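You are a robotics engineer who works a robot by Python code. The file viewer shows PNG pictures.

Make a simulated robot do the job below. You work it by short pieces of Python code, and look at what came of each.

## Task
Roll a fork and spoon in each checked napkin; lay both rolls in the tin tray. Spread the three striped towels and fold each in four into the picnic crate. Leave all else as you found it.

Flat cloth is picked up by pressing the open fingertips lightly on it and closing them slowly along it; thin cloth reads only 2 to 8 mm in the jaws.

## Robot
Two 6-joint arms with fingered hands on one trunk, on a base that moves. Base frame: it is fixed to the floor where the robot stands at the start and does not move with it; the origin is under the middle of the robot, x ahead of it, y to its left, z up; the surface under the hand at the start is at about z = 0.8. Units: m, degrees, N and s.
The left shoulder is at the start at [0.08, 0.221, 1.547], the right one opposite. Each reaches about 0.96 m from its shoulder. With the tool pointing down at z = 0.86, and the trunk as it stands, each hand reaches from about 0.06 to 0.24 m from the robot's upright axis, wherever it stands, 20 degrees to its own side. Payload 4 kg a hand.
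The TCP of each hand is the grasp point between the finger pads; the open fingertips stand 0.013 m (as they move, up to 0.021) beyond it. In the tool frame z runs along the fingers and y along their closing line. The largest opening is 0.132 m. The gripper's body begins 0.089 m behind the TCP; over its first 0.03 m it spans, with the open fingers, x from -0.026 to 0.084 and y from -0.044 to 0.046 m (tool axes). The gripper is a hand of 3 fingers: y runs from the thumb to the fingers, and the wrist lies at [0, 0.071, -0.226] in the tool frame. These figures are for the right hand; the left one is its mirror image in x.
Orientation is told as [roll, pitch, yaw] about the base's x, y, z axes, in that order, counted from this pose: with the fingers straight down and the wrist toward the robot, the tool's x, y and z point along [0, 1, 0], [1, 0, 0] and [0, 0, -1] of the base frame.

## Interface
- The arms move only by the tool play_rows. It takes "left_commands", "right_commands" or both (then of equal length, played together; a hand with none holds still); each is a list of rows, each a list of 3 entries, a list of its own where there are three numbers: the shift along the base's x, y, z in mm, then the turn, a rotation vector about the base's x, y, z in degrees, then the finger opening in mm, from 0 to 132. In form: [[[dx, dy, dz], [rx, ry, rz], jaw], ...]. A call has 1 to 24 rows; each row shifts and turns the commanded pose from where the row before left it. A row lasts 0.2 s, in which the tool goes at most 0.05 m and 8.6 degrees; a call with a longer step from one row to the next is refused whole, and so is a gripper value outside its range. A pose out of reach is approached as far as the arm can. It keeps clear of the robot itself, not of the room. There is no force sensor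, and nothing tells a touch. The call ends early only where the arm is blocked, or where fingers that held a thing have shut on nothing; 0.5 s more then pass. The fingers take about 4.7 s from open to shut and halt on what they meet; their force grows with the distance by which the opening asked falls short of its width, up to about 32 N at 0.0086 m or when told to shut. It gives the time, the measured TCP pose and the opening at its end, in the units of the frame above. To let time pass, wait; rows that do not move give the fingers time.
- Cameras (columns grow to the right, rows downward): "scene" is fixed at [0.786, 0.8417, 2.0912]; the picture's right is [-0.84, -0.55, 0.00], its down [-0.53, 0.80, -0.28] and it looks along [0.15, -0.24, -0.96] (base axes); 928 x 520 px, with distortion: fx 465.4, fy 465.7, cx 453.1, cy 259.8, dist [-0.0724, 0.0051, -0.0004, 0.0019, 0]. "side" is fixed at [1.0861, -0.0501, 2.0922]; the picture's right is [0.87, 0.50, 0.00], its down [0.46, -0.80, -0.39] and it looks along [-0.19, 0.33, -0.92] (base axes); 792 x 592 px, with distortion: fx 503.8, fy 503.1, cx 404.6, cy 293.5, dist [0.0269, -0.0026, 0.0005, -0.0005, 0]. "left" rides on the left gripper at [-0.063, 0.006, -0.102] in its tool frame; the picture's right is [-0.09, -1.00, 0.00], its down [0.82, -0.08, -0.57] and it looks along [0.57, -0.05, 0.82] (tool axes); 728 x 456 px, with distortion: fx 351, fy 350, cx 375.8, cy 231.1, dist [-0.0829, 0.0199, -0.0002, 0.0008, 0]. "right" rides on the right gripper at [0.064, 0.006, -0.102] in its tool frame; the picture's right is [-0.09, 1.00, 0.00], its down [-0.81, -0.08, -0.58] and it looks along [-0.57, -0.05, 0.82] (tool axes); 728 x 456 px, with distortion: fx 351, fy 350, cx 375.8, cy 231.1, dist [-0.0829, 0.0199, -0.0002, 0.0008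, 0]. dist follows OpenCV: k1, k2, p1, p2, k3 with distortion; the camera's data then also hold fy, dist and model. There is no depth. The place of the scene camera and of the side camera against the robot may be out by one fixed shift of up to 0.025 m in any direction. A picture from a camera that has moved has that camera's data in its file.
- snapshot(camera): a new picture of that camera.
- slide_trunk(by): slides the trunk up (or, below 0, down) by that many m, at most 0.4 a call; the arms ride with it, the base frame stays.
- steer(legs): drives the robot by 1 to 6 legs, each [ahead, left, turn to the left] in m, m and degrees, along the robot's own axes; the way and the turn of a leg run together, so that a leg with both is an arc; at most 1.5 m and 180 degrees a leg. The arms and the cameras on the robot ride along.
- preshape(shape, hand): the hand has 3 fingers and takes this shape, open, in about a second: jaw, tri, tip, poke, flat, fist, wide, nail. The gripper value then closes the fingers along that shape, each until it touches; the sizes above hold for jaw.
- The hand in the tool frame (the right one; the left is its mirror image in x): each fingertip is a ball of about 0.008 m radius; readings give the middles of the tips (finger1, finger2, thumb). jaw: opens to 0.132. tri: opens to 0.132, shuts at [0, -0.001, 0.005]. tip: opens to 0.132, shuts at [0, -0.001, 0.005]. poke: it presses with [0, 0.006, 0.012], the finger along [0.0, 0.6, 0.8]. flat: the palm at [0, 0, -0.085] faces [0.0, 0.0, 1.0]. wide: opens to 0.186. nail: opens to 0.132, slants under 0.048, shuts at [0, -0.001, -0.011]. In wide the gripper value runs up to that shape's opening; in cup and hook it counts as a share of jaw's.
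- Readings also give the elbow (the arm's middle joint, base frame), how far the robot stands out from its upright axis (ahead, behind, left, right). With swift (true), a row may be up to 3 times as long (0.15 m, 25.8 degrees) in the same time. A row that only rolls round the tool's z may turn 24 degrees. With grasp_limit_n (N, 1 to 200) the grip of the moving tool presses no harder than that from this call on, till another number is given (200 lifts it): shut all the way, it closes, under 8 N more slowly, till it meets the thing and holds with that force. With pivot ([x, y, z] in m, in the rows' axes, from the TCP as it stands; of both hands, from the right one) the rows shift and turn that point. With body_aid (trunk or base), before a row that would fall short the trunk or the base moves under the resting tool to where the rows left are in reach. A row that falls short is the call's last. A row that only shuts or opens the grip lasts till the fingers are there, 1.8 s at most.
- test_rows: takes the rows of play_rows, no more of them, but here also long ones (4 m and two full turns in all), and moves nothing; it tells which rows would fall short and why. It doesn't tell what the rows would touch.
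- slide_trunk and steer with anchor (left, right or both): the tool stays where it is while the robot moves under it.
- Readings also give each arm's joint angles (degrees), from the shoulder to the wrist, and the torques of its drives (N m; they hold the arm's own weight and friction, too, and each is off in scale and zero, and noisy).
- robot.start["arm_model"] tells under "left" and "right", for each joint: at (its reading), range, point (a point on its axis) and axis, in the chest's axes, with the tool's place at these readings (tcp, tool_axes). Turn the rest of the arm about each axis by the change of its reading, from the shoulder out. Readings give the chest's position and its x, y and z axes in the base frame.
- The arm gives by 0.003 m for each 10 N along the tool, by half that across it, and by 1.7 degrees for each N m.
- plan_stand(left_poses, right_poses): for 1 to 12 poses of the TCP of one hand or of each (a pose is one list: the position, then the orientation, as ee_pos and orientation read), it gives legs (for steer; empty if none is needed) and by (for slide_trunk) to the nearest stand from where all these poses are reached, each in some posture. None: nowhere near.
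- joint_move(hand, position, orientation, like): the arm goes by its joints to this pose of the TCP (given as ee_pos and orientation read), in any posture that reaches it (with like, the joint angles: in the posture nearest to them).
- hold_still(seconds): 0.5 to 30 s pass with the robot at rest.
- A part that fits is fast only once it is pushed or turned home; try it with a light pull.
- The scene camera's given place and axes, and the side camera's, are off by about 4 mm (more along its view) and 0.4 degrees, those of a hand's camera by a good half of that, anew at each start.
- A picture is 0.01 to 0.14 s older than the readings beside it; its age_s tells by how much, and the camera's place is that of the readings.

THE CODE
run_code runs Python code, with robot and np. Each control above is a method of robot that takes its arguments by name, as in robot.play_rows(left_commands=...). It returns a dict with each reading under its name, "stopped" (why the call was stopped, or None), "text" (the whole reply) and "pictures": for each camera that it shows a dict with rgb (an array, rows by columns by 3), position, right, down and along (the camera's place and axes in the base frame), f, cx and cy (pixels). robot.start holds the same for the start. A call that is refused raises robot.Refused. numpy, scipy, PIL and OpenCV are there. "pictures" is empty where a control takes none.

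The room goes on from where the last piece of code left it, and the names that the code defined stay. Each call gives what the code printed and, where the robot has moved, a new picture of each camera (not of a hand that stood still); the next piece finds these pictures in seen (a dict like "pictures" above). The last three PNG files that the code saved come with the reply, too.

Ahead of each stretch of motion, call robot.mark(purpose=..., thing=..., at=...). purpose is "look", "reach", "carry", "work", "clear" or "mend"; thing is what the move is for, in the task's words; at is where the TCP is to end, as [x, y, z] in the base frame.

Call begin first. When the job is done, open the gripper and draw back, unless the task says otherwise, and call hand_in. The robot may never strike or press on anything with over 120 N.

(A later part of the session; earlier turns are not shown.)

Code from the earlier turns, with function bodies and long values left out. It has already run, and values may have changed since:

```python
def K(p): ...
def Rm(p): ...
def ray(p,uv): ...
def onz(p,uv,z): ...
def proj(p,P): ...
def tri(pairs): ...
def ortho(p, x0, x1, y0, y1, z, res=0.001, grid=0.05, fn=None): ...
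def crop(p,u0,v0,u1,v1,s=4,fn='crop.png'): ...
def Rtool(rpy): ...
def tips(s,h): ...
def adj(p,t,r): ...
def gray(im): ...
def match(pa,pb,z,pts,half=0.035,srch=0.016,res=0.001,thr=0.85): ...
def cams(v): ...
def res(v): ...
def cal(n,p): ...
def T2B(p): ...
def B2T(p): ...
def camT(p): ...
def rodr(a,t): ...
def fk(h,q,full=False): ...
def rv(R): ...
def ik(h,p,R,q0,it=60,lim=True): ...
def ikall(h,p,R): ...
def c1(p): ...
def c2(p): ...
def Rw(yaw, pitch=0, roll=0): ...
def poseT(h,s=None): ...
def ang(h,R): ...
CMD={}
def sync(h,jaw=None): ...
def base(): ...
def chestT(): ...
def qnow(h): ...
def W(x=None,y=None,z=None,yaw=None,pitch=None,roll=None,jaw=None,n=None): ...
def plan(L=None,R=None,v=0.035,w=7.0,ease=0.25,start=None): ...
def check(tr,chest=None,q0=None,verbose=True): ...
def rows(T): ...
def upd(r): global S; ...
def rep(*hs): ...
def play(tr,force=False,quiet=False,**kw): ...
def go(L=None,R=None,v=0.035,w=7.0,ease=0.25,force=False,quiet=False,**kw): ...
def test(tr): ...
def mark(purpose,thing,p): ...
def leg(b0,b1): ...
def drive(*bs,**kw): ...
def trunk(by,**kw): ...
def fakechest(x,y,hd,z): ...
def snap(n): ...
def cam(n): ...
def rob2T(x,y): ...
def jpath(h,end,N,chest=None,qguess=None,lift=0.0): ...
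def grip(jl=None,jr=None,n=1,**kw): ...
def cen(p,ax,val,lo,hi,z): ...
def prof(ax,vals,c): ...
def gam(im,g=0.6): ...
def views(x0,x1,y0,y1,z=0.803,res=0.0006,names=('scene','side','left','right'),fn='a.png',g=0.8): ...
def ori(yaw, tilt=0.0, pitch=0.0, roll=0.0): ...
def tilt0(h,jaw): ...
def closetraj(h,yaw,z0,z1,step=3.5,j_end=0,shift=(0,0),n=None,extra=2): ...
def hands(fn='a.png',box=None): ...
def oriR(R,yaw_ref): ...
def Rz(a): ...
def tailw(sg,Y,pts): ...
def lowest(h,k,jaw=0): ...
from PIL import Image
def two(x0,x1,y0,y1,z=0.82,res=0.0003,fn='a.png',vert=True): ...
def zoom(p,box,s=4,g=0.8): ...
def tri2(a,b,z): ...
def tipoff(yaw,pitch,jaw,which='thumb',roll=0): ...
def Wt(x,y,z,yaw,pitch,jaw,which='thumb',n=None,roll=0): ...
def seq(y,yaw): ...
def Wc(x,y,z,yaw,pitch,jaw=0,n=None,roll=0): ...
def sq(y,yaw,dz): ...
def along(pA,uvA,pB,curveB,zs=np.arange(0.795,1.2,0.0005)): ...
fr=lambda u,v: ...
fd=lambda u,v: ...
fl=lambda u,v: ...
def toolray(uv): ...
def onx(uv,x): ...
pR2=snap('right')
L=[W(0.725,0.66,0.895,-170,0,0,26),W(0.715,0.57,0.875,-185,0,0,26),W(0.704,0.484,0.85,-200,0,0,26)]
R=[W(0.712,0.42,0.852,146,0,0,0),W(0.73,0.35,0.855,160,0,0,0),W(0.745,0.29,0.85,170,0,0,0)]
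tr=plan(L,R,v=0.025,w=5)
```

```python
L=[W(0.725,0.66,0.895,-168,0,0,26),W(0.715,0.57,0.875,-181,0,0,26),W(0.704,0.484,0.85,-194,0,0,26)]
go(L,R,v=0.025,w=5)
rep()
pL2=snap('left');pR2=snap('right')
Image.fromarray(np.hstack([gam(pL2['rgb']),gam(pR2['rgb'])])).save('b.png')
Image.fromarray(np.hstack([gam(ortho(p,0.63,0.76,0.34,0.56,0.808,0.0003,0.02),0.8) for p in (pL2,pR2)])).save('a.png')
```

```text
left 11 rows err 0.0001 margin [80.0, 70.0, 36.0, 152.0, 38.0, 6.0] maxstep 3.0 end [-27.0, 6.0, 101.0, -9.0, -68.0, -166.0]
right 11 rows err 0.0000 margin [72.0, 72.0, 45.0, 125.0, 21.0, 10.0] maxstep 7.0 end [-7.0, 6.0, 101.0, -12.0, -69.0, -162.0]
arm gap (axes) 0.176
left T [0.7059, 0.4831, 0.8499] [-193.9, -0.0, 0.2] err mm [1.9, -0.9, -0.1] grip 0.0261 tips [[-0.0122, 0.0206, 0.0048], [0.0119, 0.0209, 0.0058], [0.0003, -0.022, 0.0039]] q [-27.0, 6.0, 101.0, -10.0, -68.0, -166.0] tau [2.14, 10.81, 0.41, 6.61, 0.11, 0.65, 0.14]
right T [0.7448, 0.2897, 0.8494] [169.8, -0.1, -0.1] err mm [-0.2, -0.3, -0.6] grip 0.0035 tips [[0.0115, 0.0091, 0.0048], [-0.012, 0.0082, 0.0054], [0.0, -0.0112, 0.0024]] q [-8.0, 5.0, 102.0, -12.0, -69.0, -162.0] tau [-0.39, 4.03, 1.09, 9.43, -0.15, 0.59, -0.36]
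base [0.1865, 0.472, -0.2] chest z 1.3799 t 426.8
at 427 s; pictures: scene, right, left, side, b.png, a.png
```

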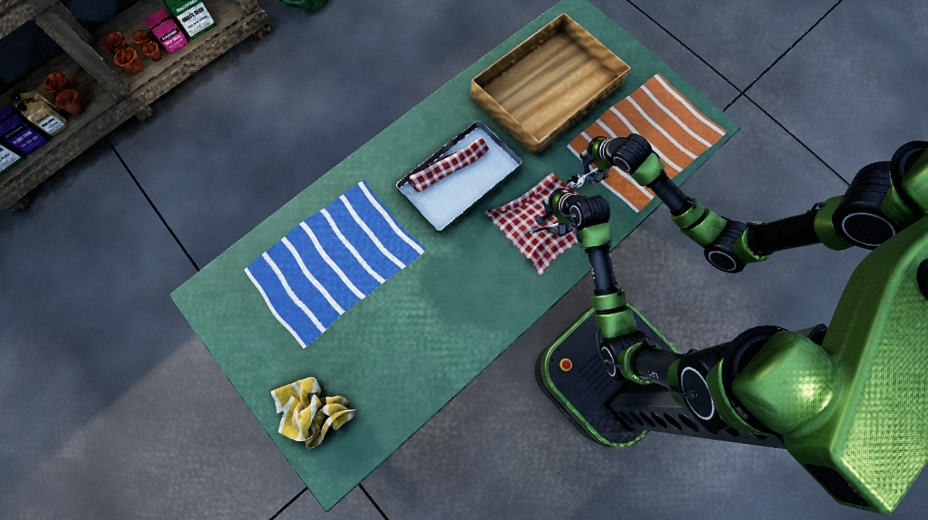

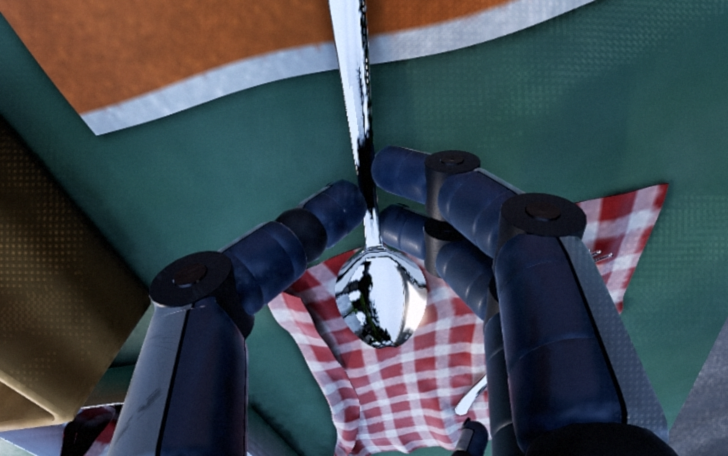

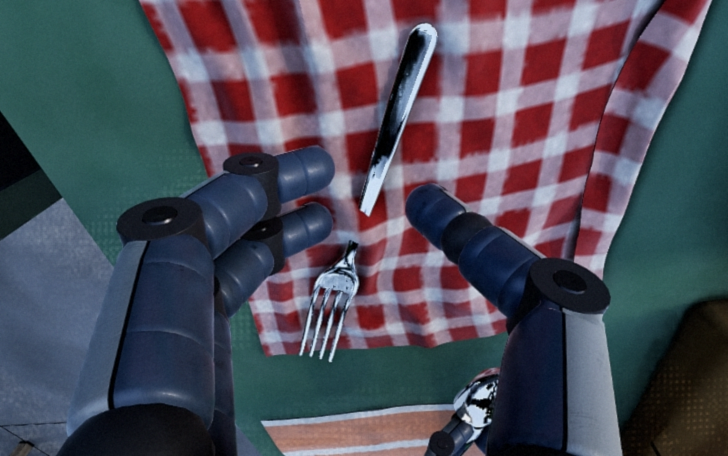

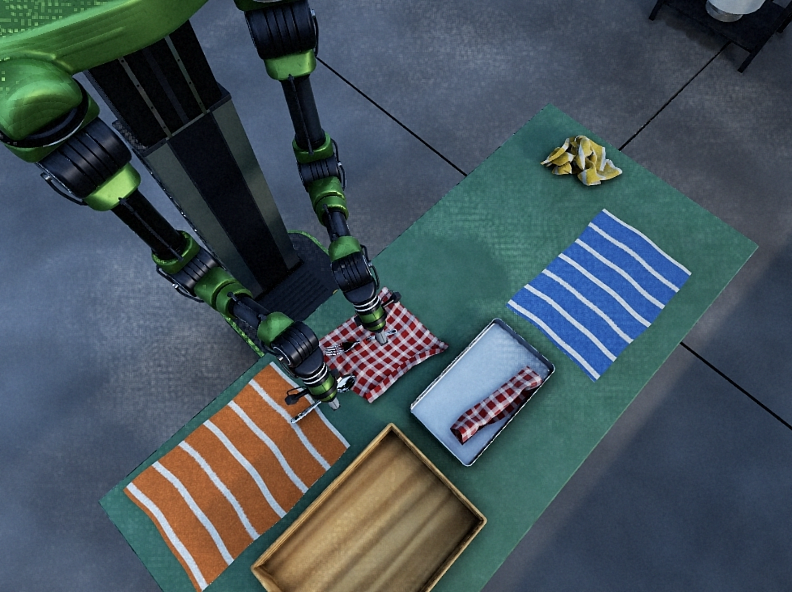

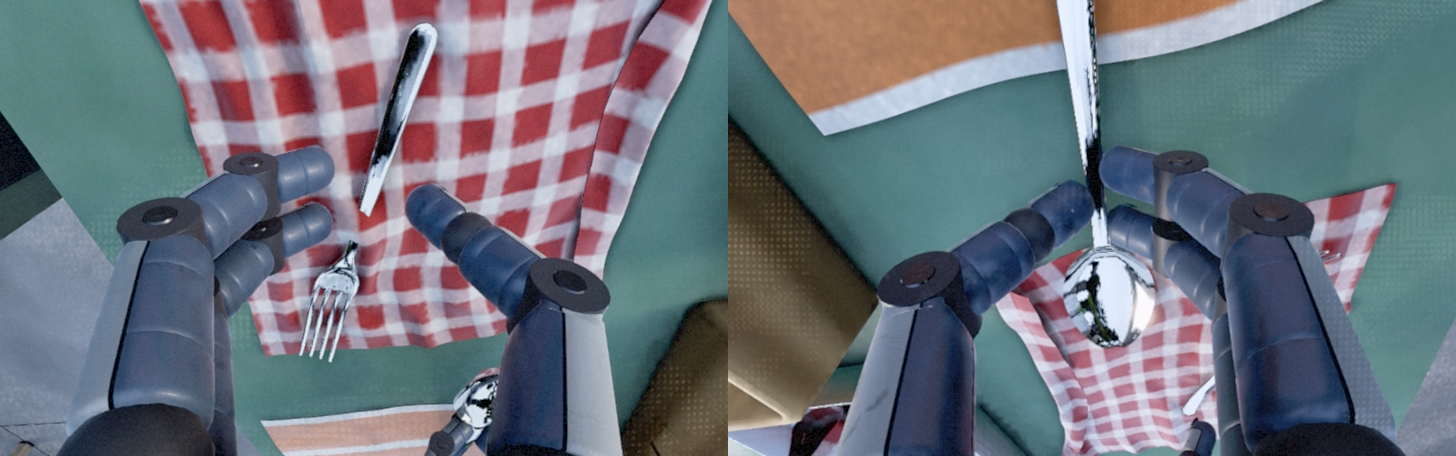

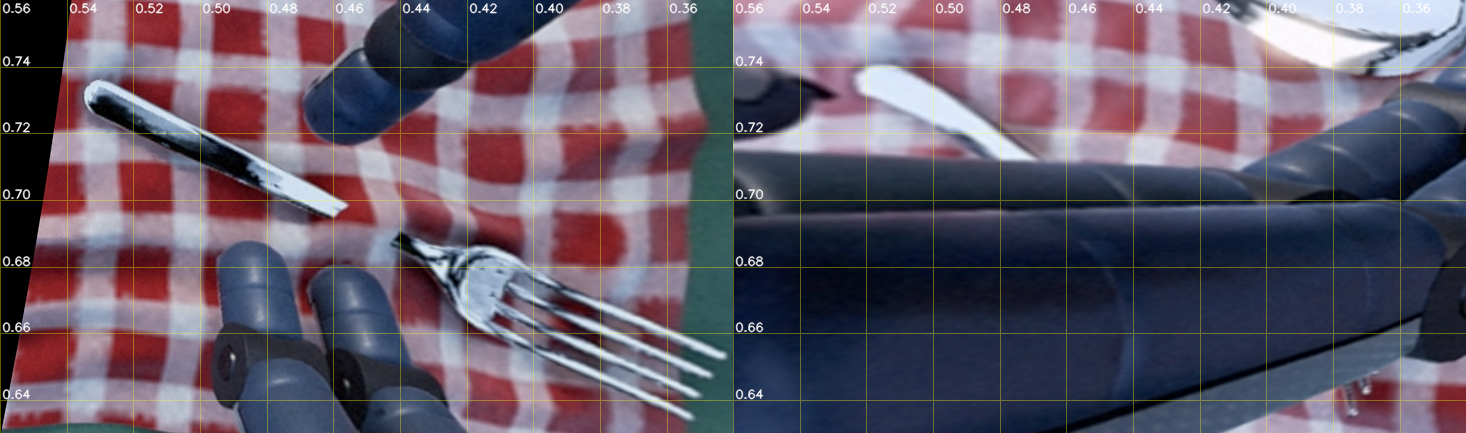

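```python
def Wo(x,y,z,yaw,tilt,jaw,which='thumb',n=None):
    o=ori(yaw,tilt); return Wt(x,y,z,o['yaw'],o['pitch'],jaw,which,n,o['roll'])
tx,ty=0.7355,0.4420
ex=lambda j: tilt0('left',j)+np.degrees(2.8/(j+16.5))
go([Wo(tx,ty,0.828,-194,ex(10),10,n=4),Wo(tx,ty,0.8072,-194,ex(10),10,n=4),Wo(tx,ty,0.8072,-194,ex(10),10,n=1)],None,quiet=True)
rep('left'); a=gam(snap('left')['rgb'])
T=[CMD['left'].copy()]
js=[13,16,19,22,25,28,31,34,34,34];jp=10
for j in js:
    k=np.array(Wo(tx,ty,0.8072,-194,ex(jp),jp)['v'],float);k[6]=j;T.append(k);jp=j
play({'left':np.array(T)},grasp_limit_n=13)
rep('left')
Image.fromarray(np.hstack([a,gam(snap('left')['rgb'])])).save('b.png')
```

```text
left T [0.7267, 0.4438, 0.8155] [-194.0, 8.6, 2.0] err mm [3.0, -1.1, 2.3] grip 0.0097 tips [[-0.0121, 0.0131, 0.0051], [0.012, 0.0133, 0.0042], [0.0, -0.0118, 0.0037]] q [-29.0, 16.0, 83.0, -8.0, -69.0, -164.0] tau [0.55, 10.34, 0.49, 3.92, 0.49, 0.03, 0.33]
base [0.1865, 0.472, -0.2] chest z 1.38 t 429.2
left 10 rows err 0.0001 margin [77.0, 78.0, 59.0, 154.0, 46.0, 8.0] maxstep 1.0 end [-30.0, 12.0, 88.0, -10.0, -67.0, -163.0]
left T [0.7135, 0.4476, 0.8121] [-194.2, 5.0, 1.4] err mm [1.8, -0.3, -1.4] grip 0.0273 tips [[-0.0124, 0.0147, 0.002], [0.0128, 0.0156, 0.0022], [-0.0002, -0.0147, 0.0]] q [-30.0, 12.0, 88.0, -10.0, -67.0, -163.0] tau [0.95, 11.99, 0.7, 5.91, 0.01, 0.68, 0.11]
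base [0.1866, 0.472, -0.2] chest z 1.3797 t 431.9
at 432 s; pictures: scene, left, side, b.png
```

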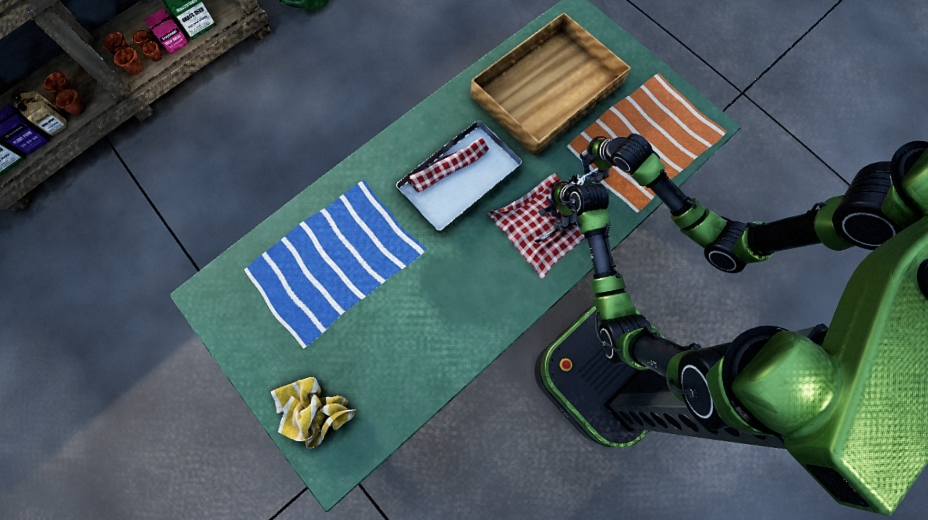

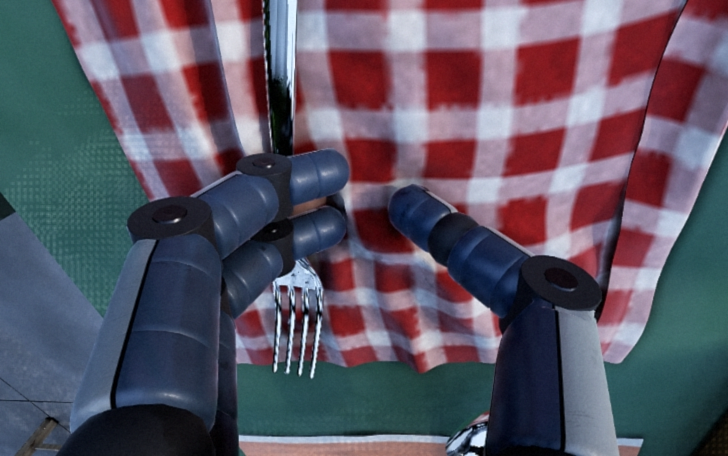

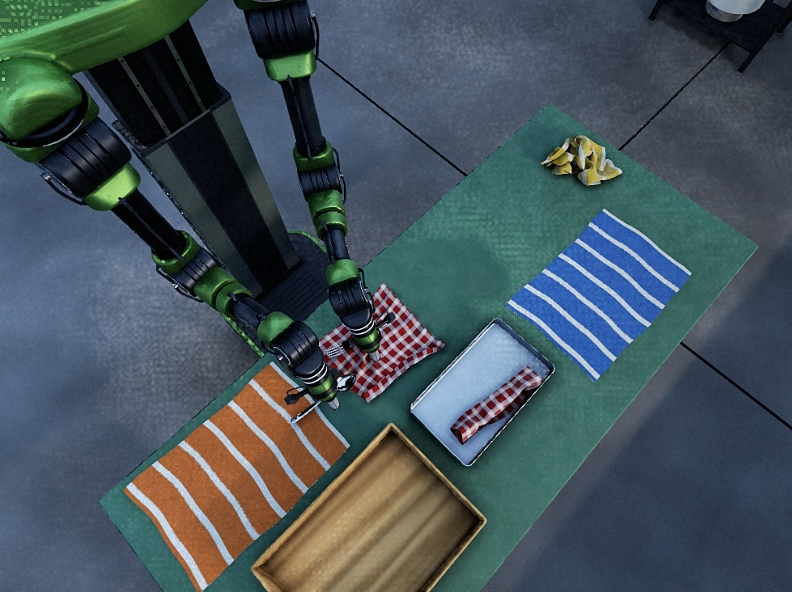

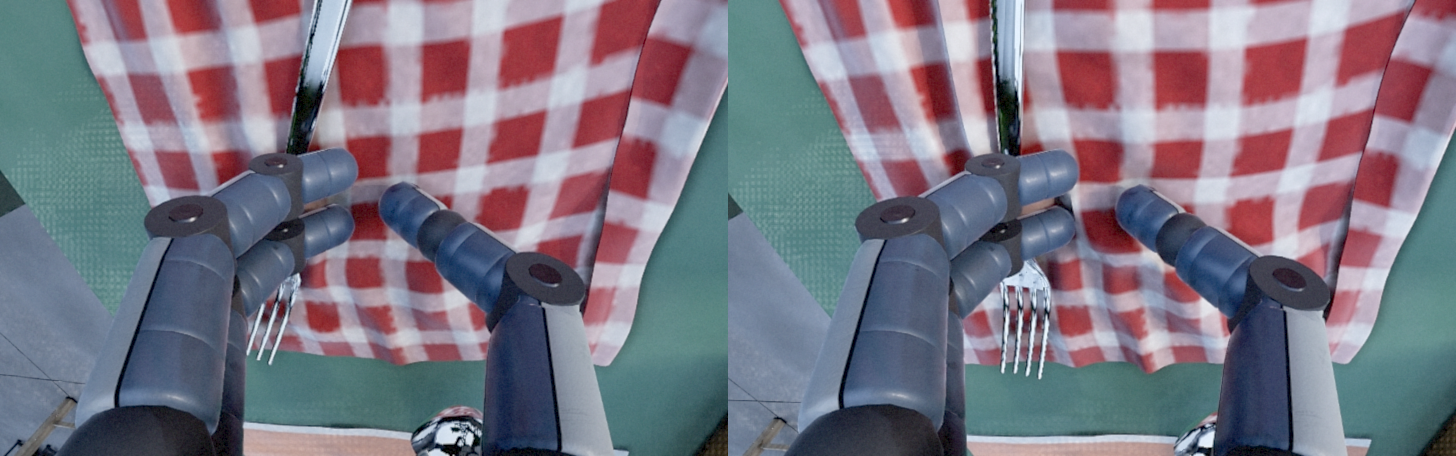

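```python
go([W(0.718,0.446,0.820,jaw=18,n=3),W(0.712,0.458,0.838,-193,2,0,20,n=2),W(0.698,0.482,0.848,-190,0,0,24,n=3)],None,quiet=True)
rep('left')
pL3=snap('left')
Image.fromarray(np.hstack([gam(ortho(p,0.60,0.76,0.34,0.56,0.808,0.0003,0.02),0.8) for p in (pL3,snap('side'))])).save('a.png')
```

```text
left T [0.6997, 0.4818, 0.8474] [-190.2, -0.2, -0.0] err mm [1.7, -0.2, -0.6] grip 0.0226 tips [[-0.0122, 0.0196, 0.0053], [0.0124, 0.0196, 0.0057], [-0.0005, -0.0196, 0.0042]] q [-28.0, 5.0, 102.0, -13.0, -69.0, -161.0] tau [1.98, 10.56, -0.11, 6.4, 0.01, 0.5, 0.11]
base [0.1865, 0.472, -0.2] chest z 1.3799 t 434.9
at 435 s; pictures: scene, left, side, a.png
```

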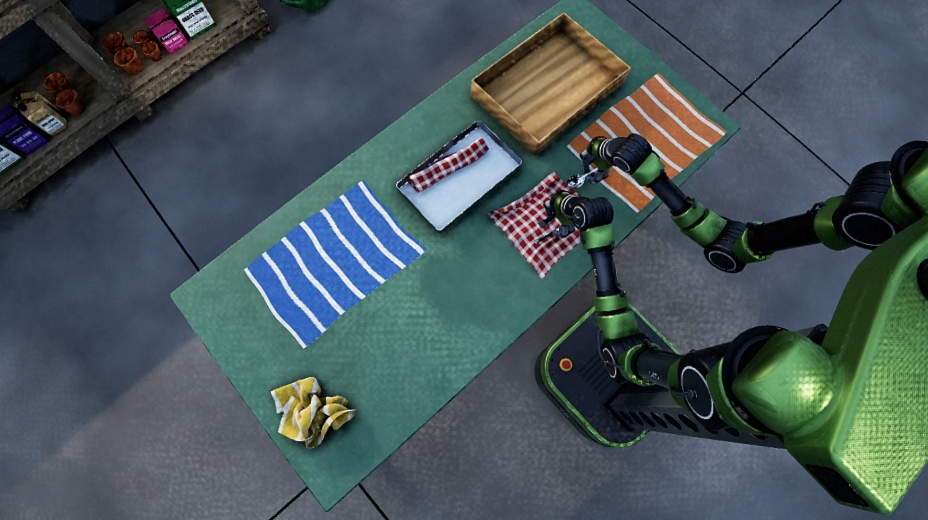

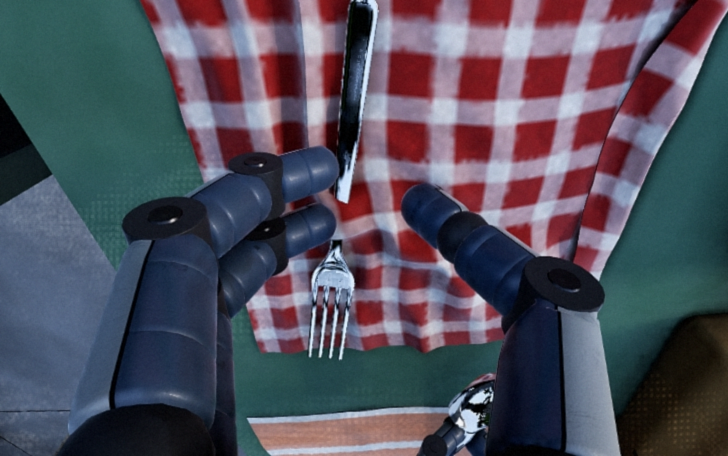

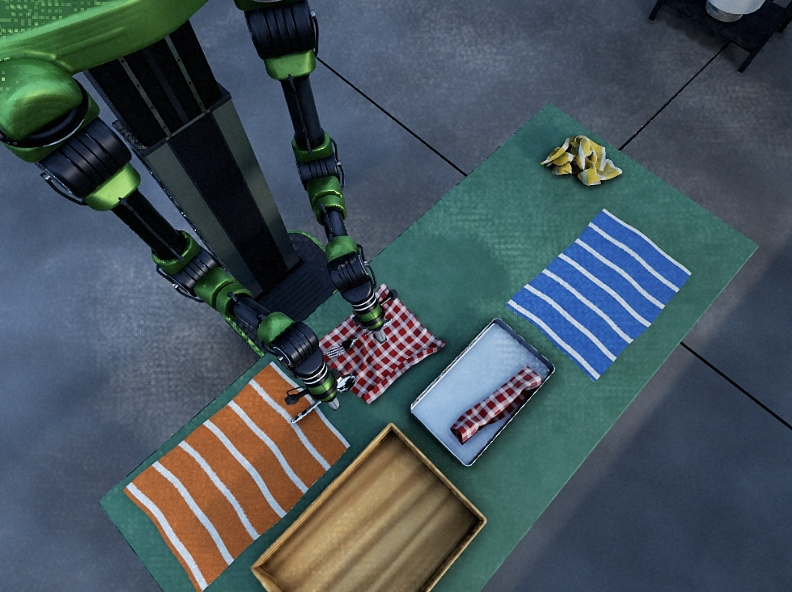

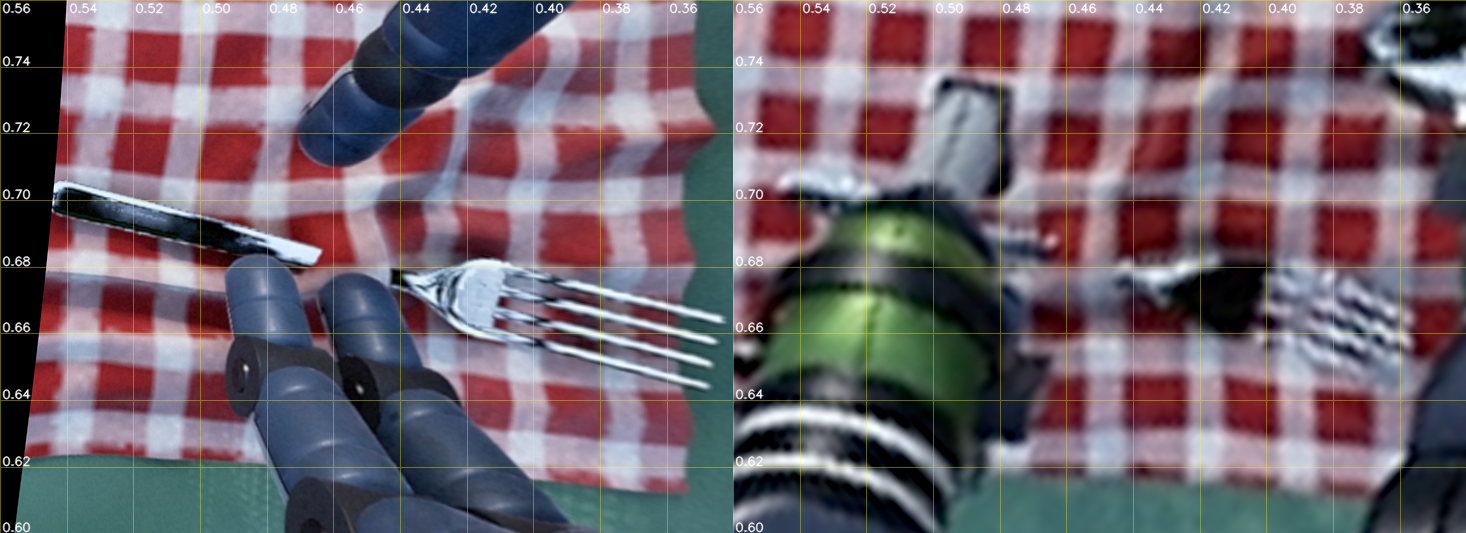

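```python
mark('mend','spoon',[0.716,0.49,0.8186])
L=[W(0.70,0.55,0.862,-183,0,0,40),W(0.70,0.635,0.86,-172,0,0,60),W(0.70,0.64,0.858,-172,0,0,66),W(0.70,0.64,0.858,-172,0,0,66)]
R=[W(0.738,0.36,0.852,173,0,0,0),W(0.721,0.465,0.845,177,0,0,0),W(0.7165,0.49,0.829,177,0,0,0,n=3),W(0.7165,0.49,0.8188,177,0,0,0,n=3)]
go(L,R,v=0.025,w=5,grasp_limit_n=5.5)
rep('right')
go(None,[W(0.719,0.49,0.8188,jaw=14,n=2),W(0.7205,0.49,0.8192,jaw=14,n=2),W(0.7205,0.488,0.838,jaw=16,n=2)],ease=0,quiet=True)
mark('mend','fork',[0.66,0.375,0.85])
go([W(0.70,0.62,0.85,-173,0,0,66),W(0.70,0.583,0.835,-176,0,0,66)],[W(0.70,0.44,0.855,173,0,0,30),W(0.661,0.378,0.852,166,0,0,42)])
pL3=snap('left');pR3=snap('right')
Image.fromarray(np.hstack([gam(ortho(p,0.60,0.76,0.34,0.60,0.808,0.00035,0.02),0.8) for p in (pL3,pR3)])).save('a.png')
```

```text
left 15 rows err 0.0001 margin [79.0, 66.0, 37.0, 152.0, 43.0, 9.0] maxstep 3.0 end [-9.0, -0.0, 110.0, -12.0, -71.0, -163.0]
right 15 rows err 0.0001 margin [74.0, 72.0, 46.0, 140.0, 44.0, 10.0] maxstep 4.0 end [-33.0, 11.0, 89.0, -24.0, -68.0, -142.0]
arm gap (axes) 0.139
right T [0.7164, 0.4902, 0.8184] [177.1, -0.2, 0.2] err mm [-0.1, 0.2, -0.4] grip 0.0035 tips [[0.0115, 0.0091, 0.0048], [-0.012, 0.0082, 0.0054], [0.0, -0.0112, 0.0024]] q [-33.0, 10.0, 90.0, -24.0, -68.0, -142.0] tau [0.0, 4.77, 0.18, 9.6, -0.32, 0.43, -0.42]
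base [0.1865, 0.472, -0.2] chest z 1.3799 t 438.2
left 5 rows err 0.0001 margin [90.0, 66.0, 37.0, 150.0, 44.0, 9.0] maxstep 2.0 end [-17.0, 1.0, 105.0, -14.0, -68.0, -158.0]
right 5 rows err 0.0000 margin [75.0, 64.0, 36.0, 140.0, 39.0, 27.0] maxstep 5.0 end [-24.0, -2.0, 111.0, -24.0, -76.0, -143.0]
arm gap (axes) 0.141
at 442 s; pictures: scene, right, left, side, a.png
```

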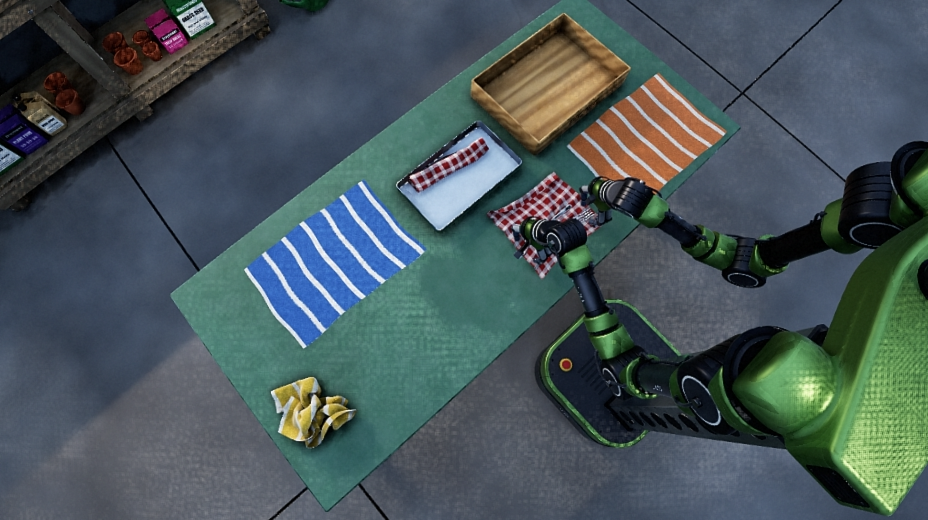

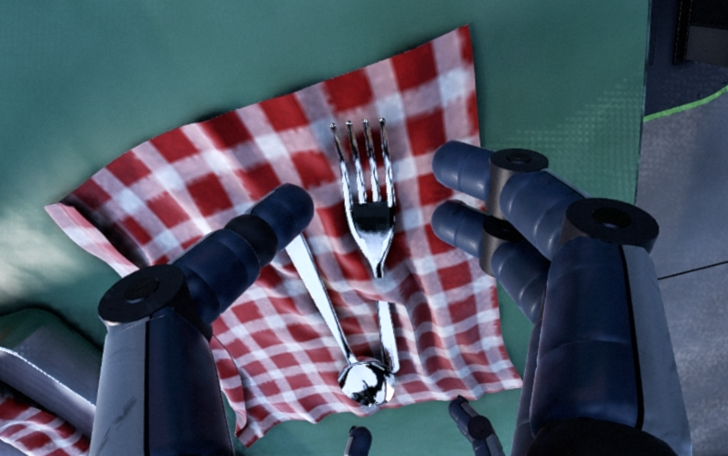

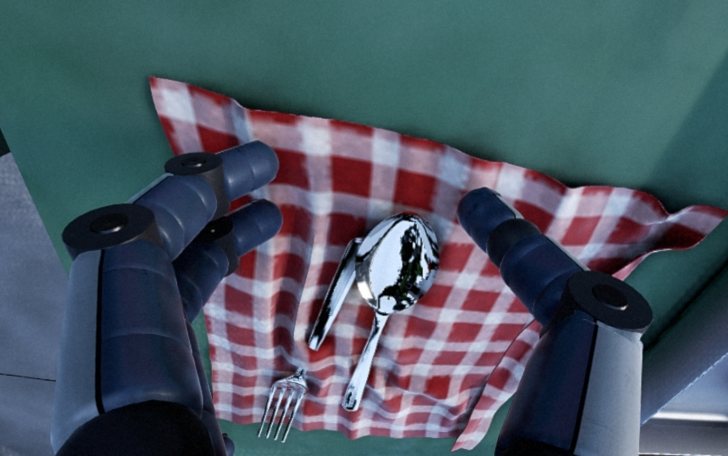

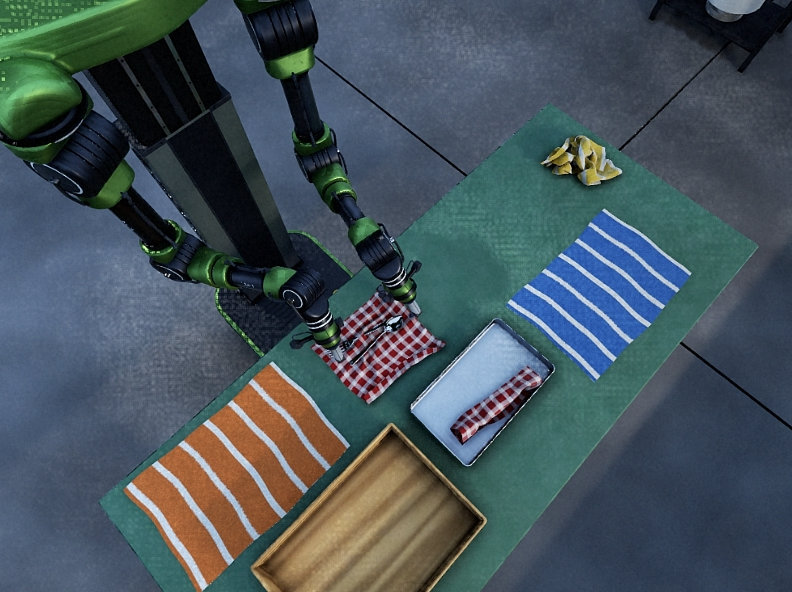

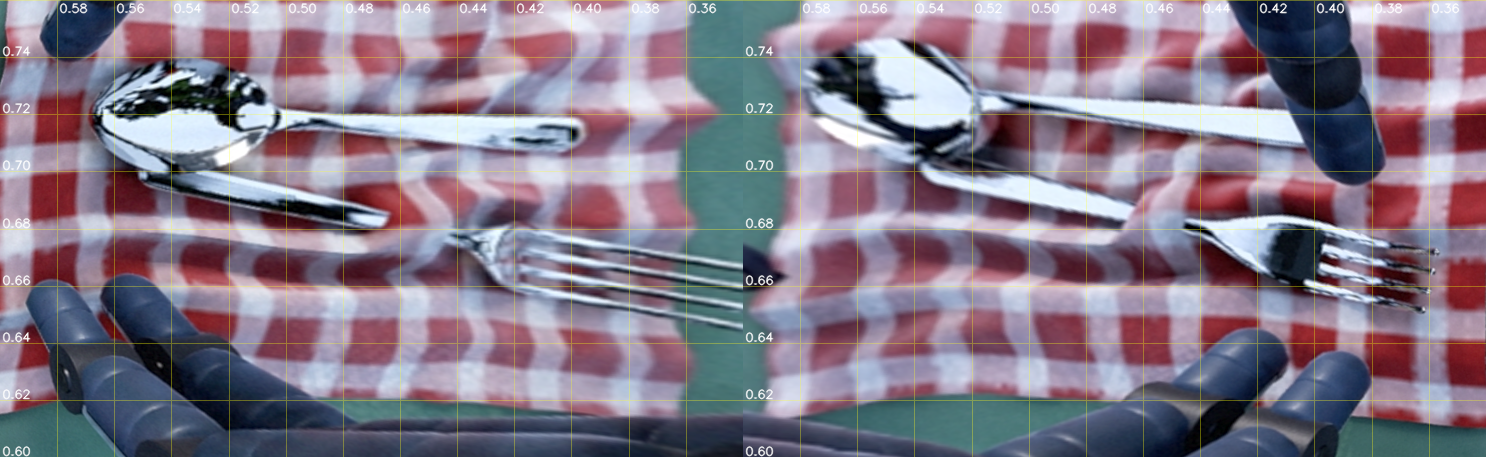

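```python
go([W(0.70,0.583,0.824,jaw=66,**ori(-176,tilt0('left',66)-0.6)),W(0.70,0.583,0.811,jaw=66,n=4,**ori(-176,tilt0('left',66)-0.6))],
   [W(0.6645,0.3765,0.83,168.5,0,0,36,n=3),W(0.6645,0.3765,0.8163,jaw=36,n=4,**ori(168.5,tilt0('right',30)))],quiet=True)
grip(None,0,grasp_limit_n=8)
rep()
a=gam(snap('right')['rgb'])
uf=np.array([0.196,0.981])
go(None,[W(0.6645-0.003*uf[0],0.3765-0.003*uf[1],0.819,n=2),W(0.6645-0.04*uf[0],0.3765-0.04*uf[1],0.821,n=6)],quiet=True)
rep()
Image.fromarray(np.hstack([a,gam(snap('right')['rgb'])])).save('b.png')
```

```text
left T [0.7022, 0.5824, 0.8142] [-175.9, 0.5, -0.1] err mm [2.2, -0.6, 3.2] grip 0.0667 tips [[-0.0122, 0.0409, 0.0046], [0.0118, 0.0408, 0.0052], [-0.0003, -0.0433, 0.0046]] q [-17.0, 0.0, 102.0, -15.0, -65.0, -157.0] tau [1.08, 6.11, -0.48, 3.83, 0.28, 0.13, 0.18]
right T [0.6637, 0.3767, 0.8172] [168.5, 0.3, -0.0] err mm [-0.8, 0.2, 0.9] grip 0.0175 tips [[0.0123, 0.0181, 0.0042], [-0.0113, 0.0124, 0.005], [0.0001, -0.0152, 0.0025]] q [-23.0, -3.0, 106.0, -23.0, -70.0, -144.0] tau [-0.6, -0.26, 0.42, 8.47, -0.44, 0.34, -0.38]
base [0.1865, 0.472, -0.2] chest z 1.38 t 445.8
left T [0.7027, 0.5824, 0.8144] [-175.8, 0.4, -0.1] err mm [2.7, -0.6, 3.4] grip 0.0663 tips [[-0.0122, 0.0409, 0.0046], [0.0118, 0.0408, 0.0052], [-0.0005, -0.0416, 0.0039]] q [-17.0, 0.0, 102.0, -15.0, -65.0, -157.0] tau [0.86, 5.83, 0.12, 3.37, 0.27, 0.07, 0.14]
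right T [0.6558, 0.337, 0.8206] [168.5, 0.4, -0.1] err mm [-0.8, -0.2, -0.4] grip 0.0164 tips [[0.0119, 0.0145, 0.0045], [-0.0123, 0.0108, 0.0049], [-0.0002, -0.0138, 0.0016]] q [-18.0, -6.0, 110.0, -20.0, -69.0, -150.0] tau [-0.84, 0.81, 1.41, 10.41, 0.02, 0.52, -0.44]
base [0.1865, 0.472, -0.2] chest z 1.38 t 448.6
at 449 s; pictures: scene, right, left, side, b.png
```

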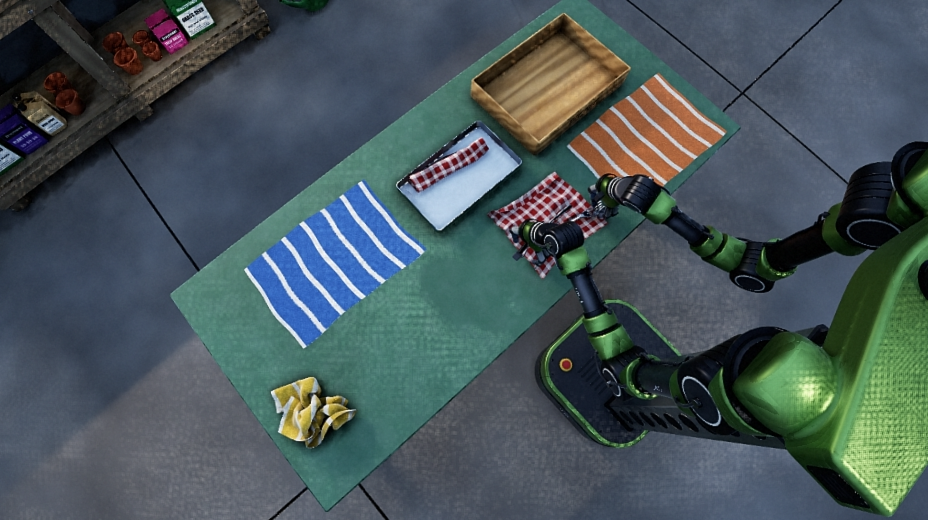

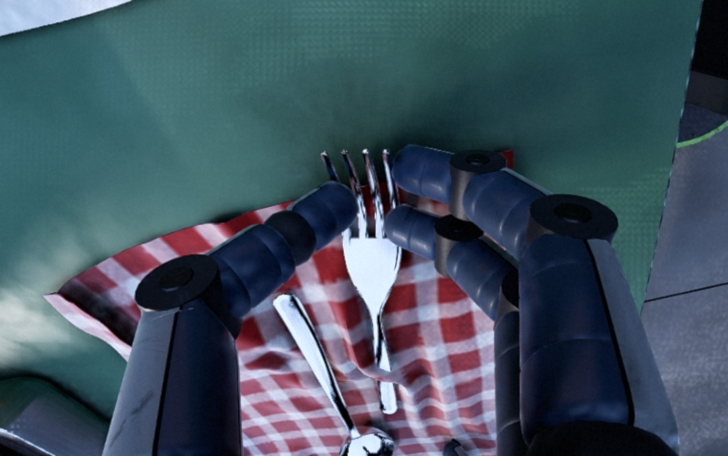

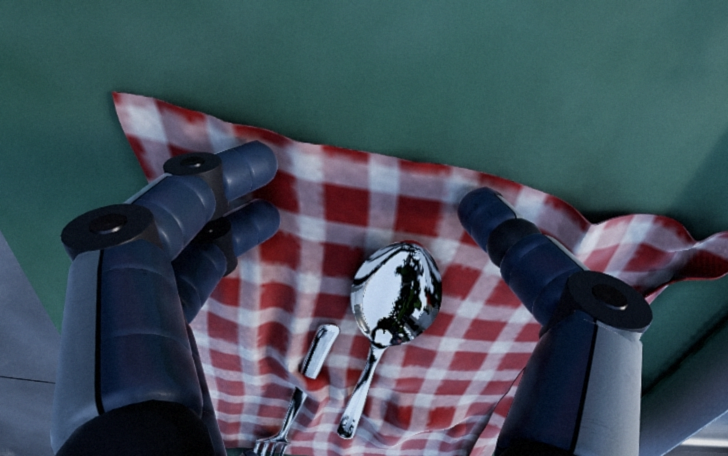

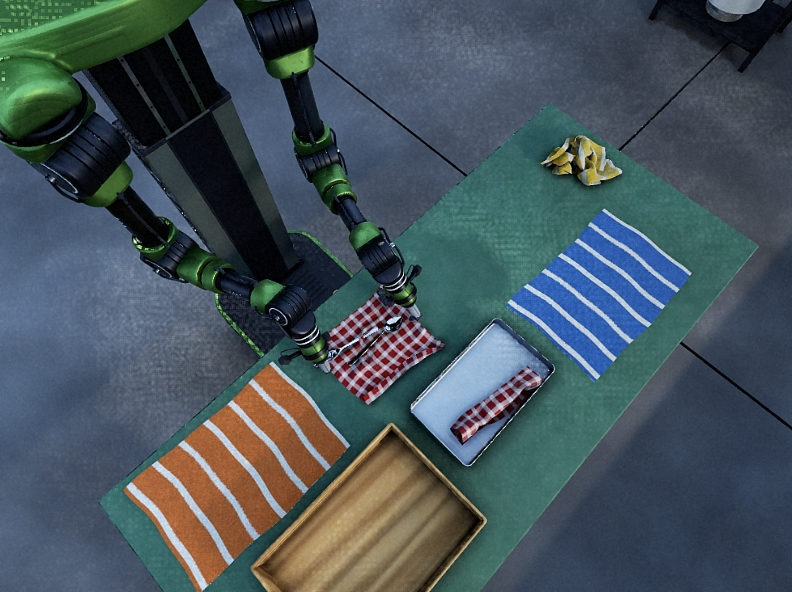

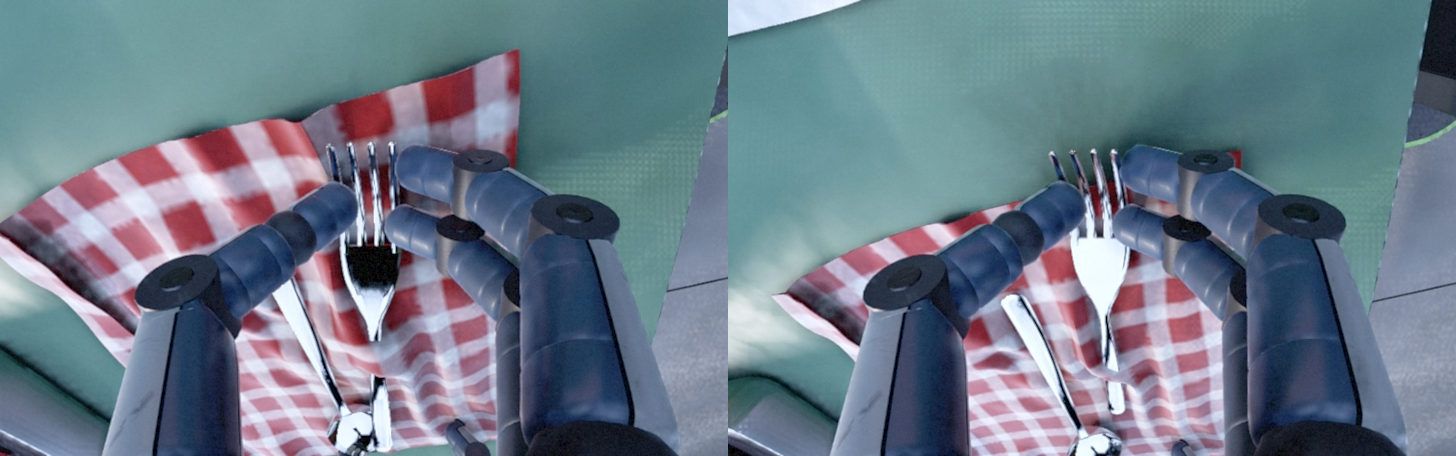

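```python
go(None,[W(0.6645-0.103*uf[0],0.3765-0.103*uf[1],0.8205,n=9)],quiet=True)
rep('right')
pL3=snap('left');pR3=snap('right')
Image.fromarray(np.hstack([gam(ortho(p,0.60,0.76,0.24,0.60,0.806,0.0005,0.02),0.8) for p in (snap('side'),pR3)])).save('a.png')
```

```text
right T [0.6439, 0.2764, 0.8199] [168.6, 0.3, 0.1] err mm [-0.4, 0.9, -0.6] grip 0.016 tips [[0.0119, 0.0145, 0.0045], [-0.0123, 0.0108, 0.0049], [-0.0002, -0.0138, 0.0016]] q [-8.0, -10.0, 114.0, -13.0, -66.0, -160.0] tau [0.35, -1.15, 1.33, 9.37, -0.54, 0.18, -0.53]
base [0.1865, 0.472, -0.2] chest z 1.38 t 451.3
at 452 s; pictures: scene, right, side, a.png
```

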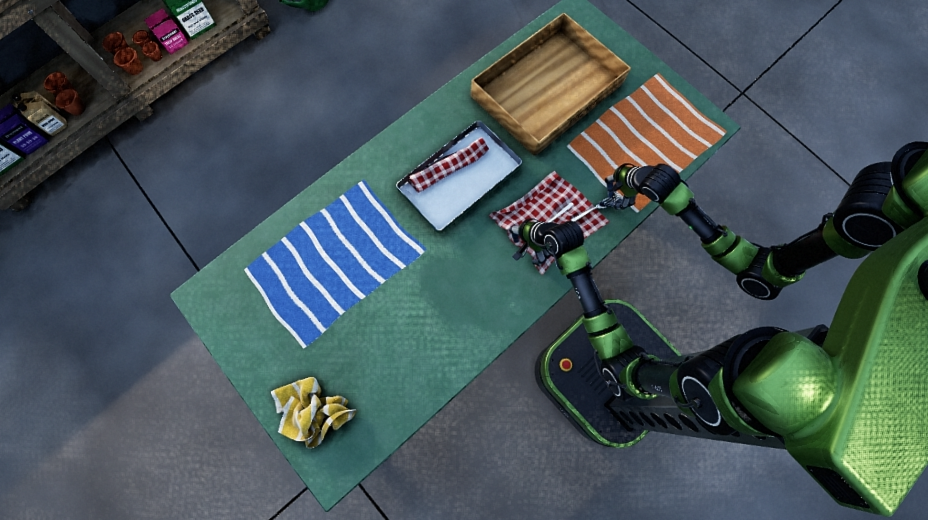

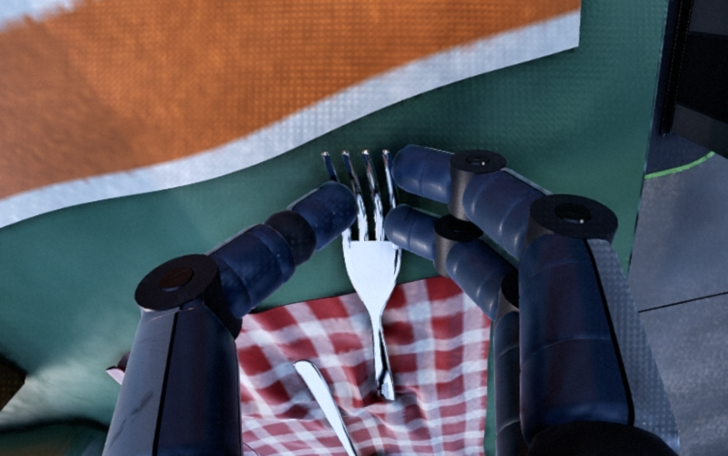

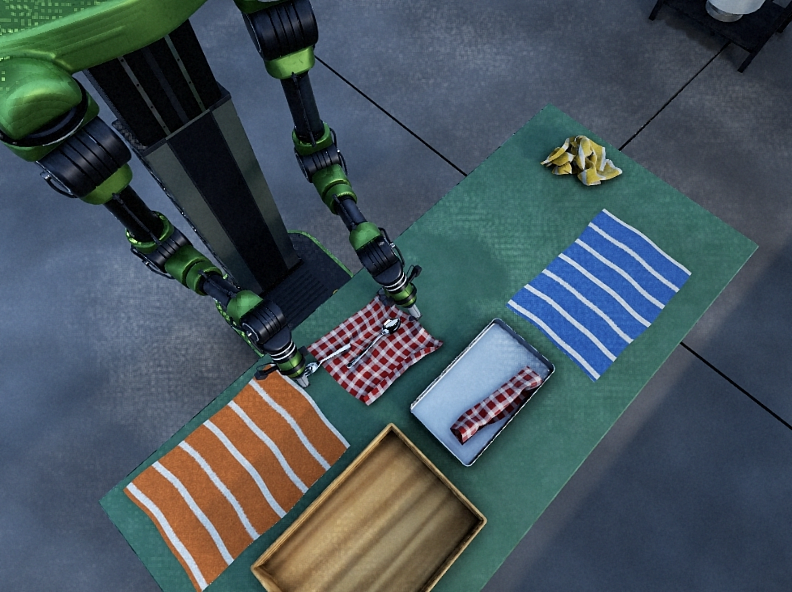

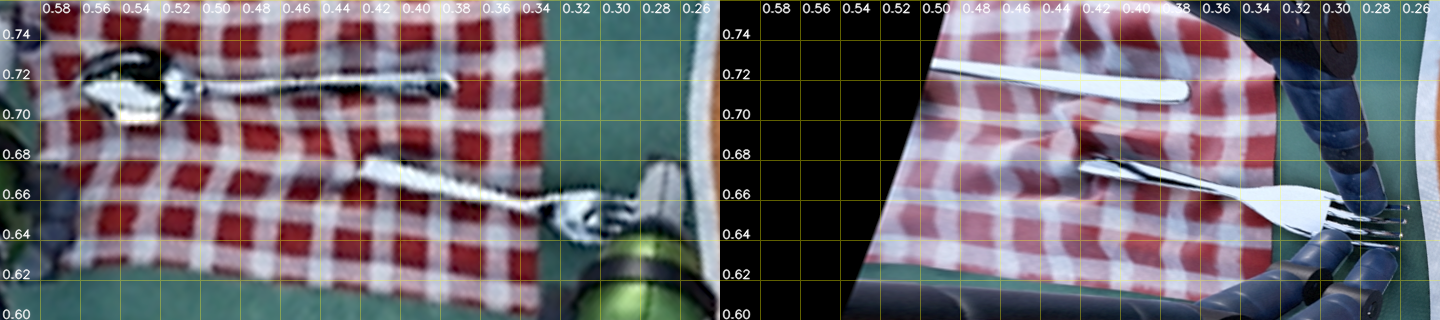

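```python
go(None,[W(0.6645-0.113*uf[0],0.3765-0.113*uf[1],0.825,n=2),W(0.6645-0.137*uf[0],0.3765-0.137*uf[1],0.827,n=4)],quiet=True)
rep('right')
pL3=snap('left');pR3=snap('right')
Image.fromarray(np.vstack([gam(ortho(p,0.60,0.76,0.20,0.62,0.806,0.0004,0.02),0.8) for p in (snap('side'),pR3,pL3)])).save('a.png')
```

```text
right T [0.6364, 0.2419, 0.8261] [168.5, 0.4, -0.1] err mm [-1.3, -0.3, -0.9] grip 0.0051 tips [[0.0125, 0.011, 0.0047], [-0.0126, 0.0074, 0.0049], [-0.0001, -0.0104, 0.0025]] q [-1.0, -12.0, 116.0, -9.0, -66.0, -166.0] tau [-0.43, -0.62, 0.58, 9.38, -0.17, 0.58, -0.35]
base [0.1865, 0.472, -0.2] chest z 1.38 t 453.6
at 454 s; pictures: scene, right, side, a.png
```

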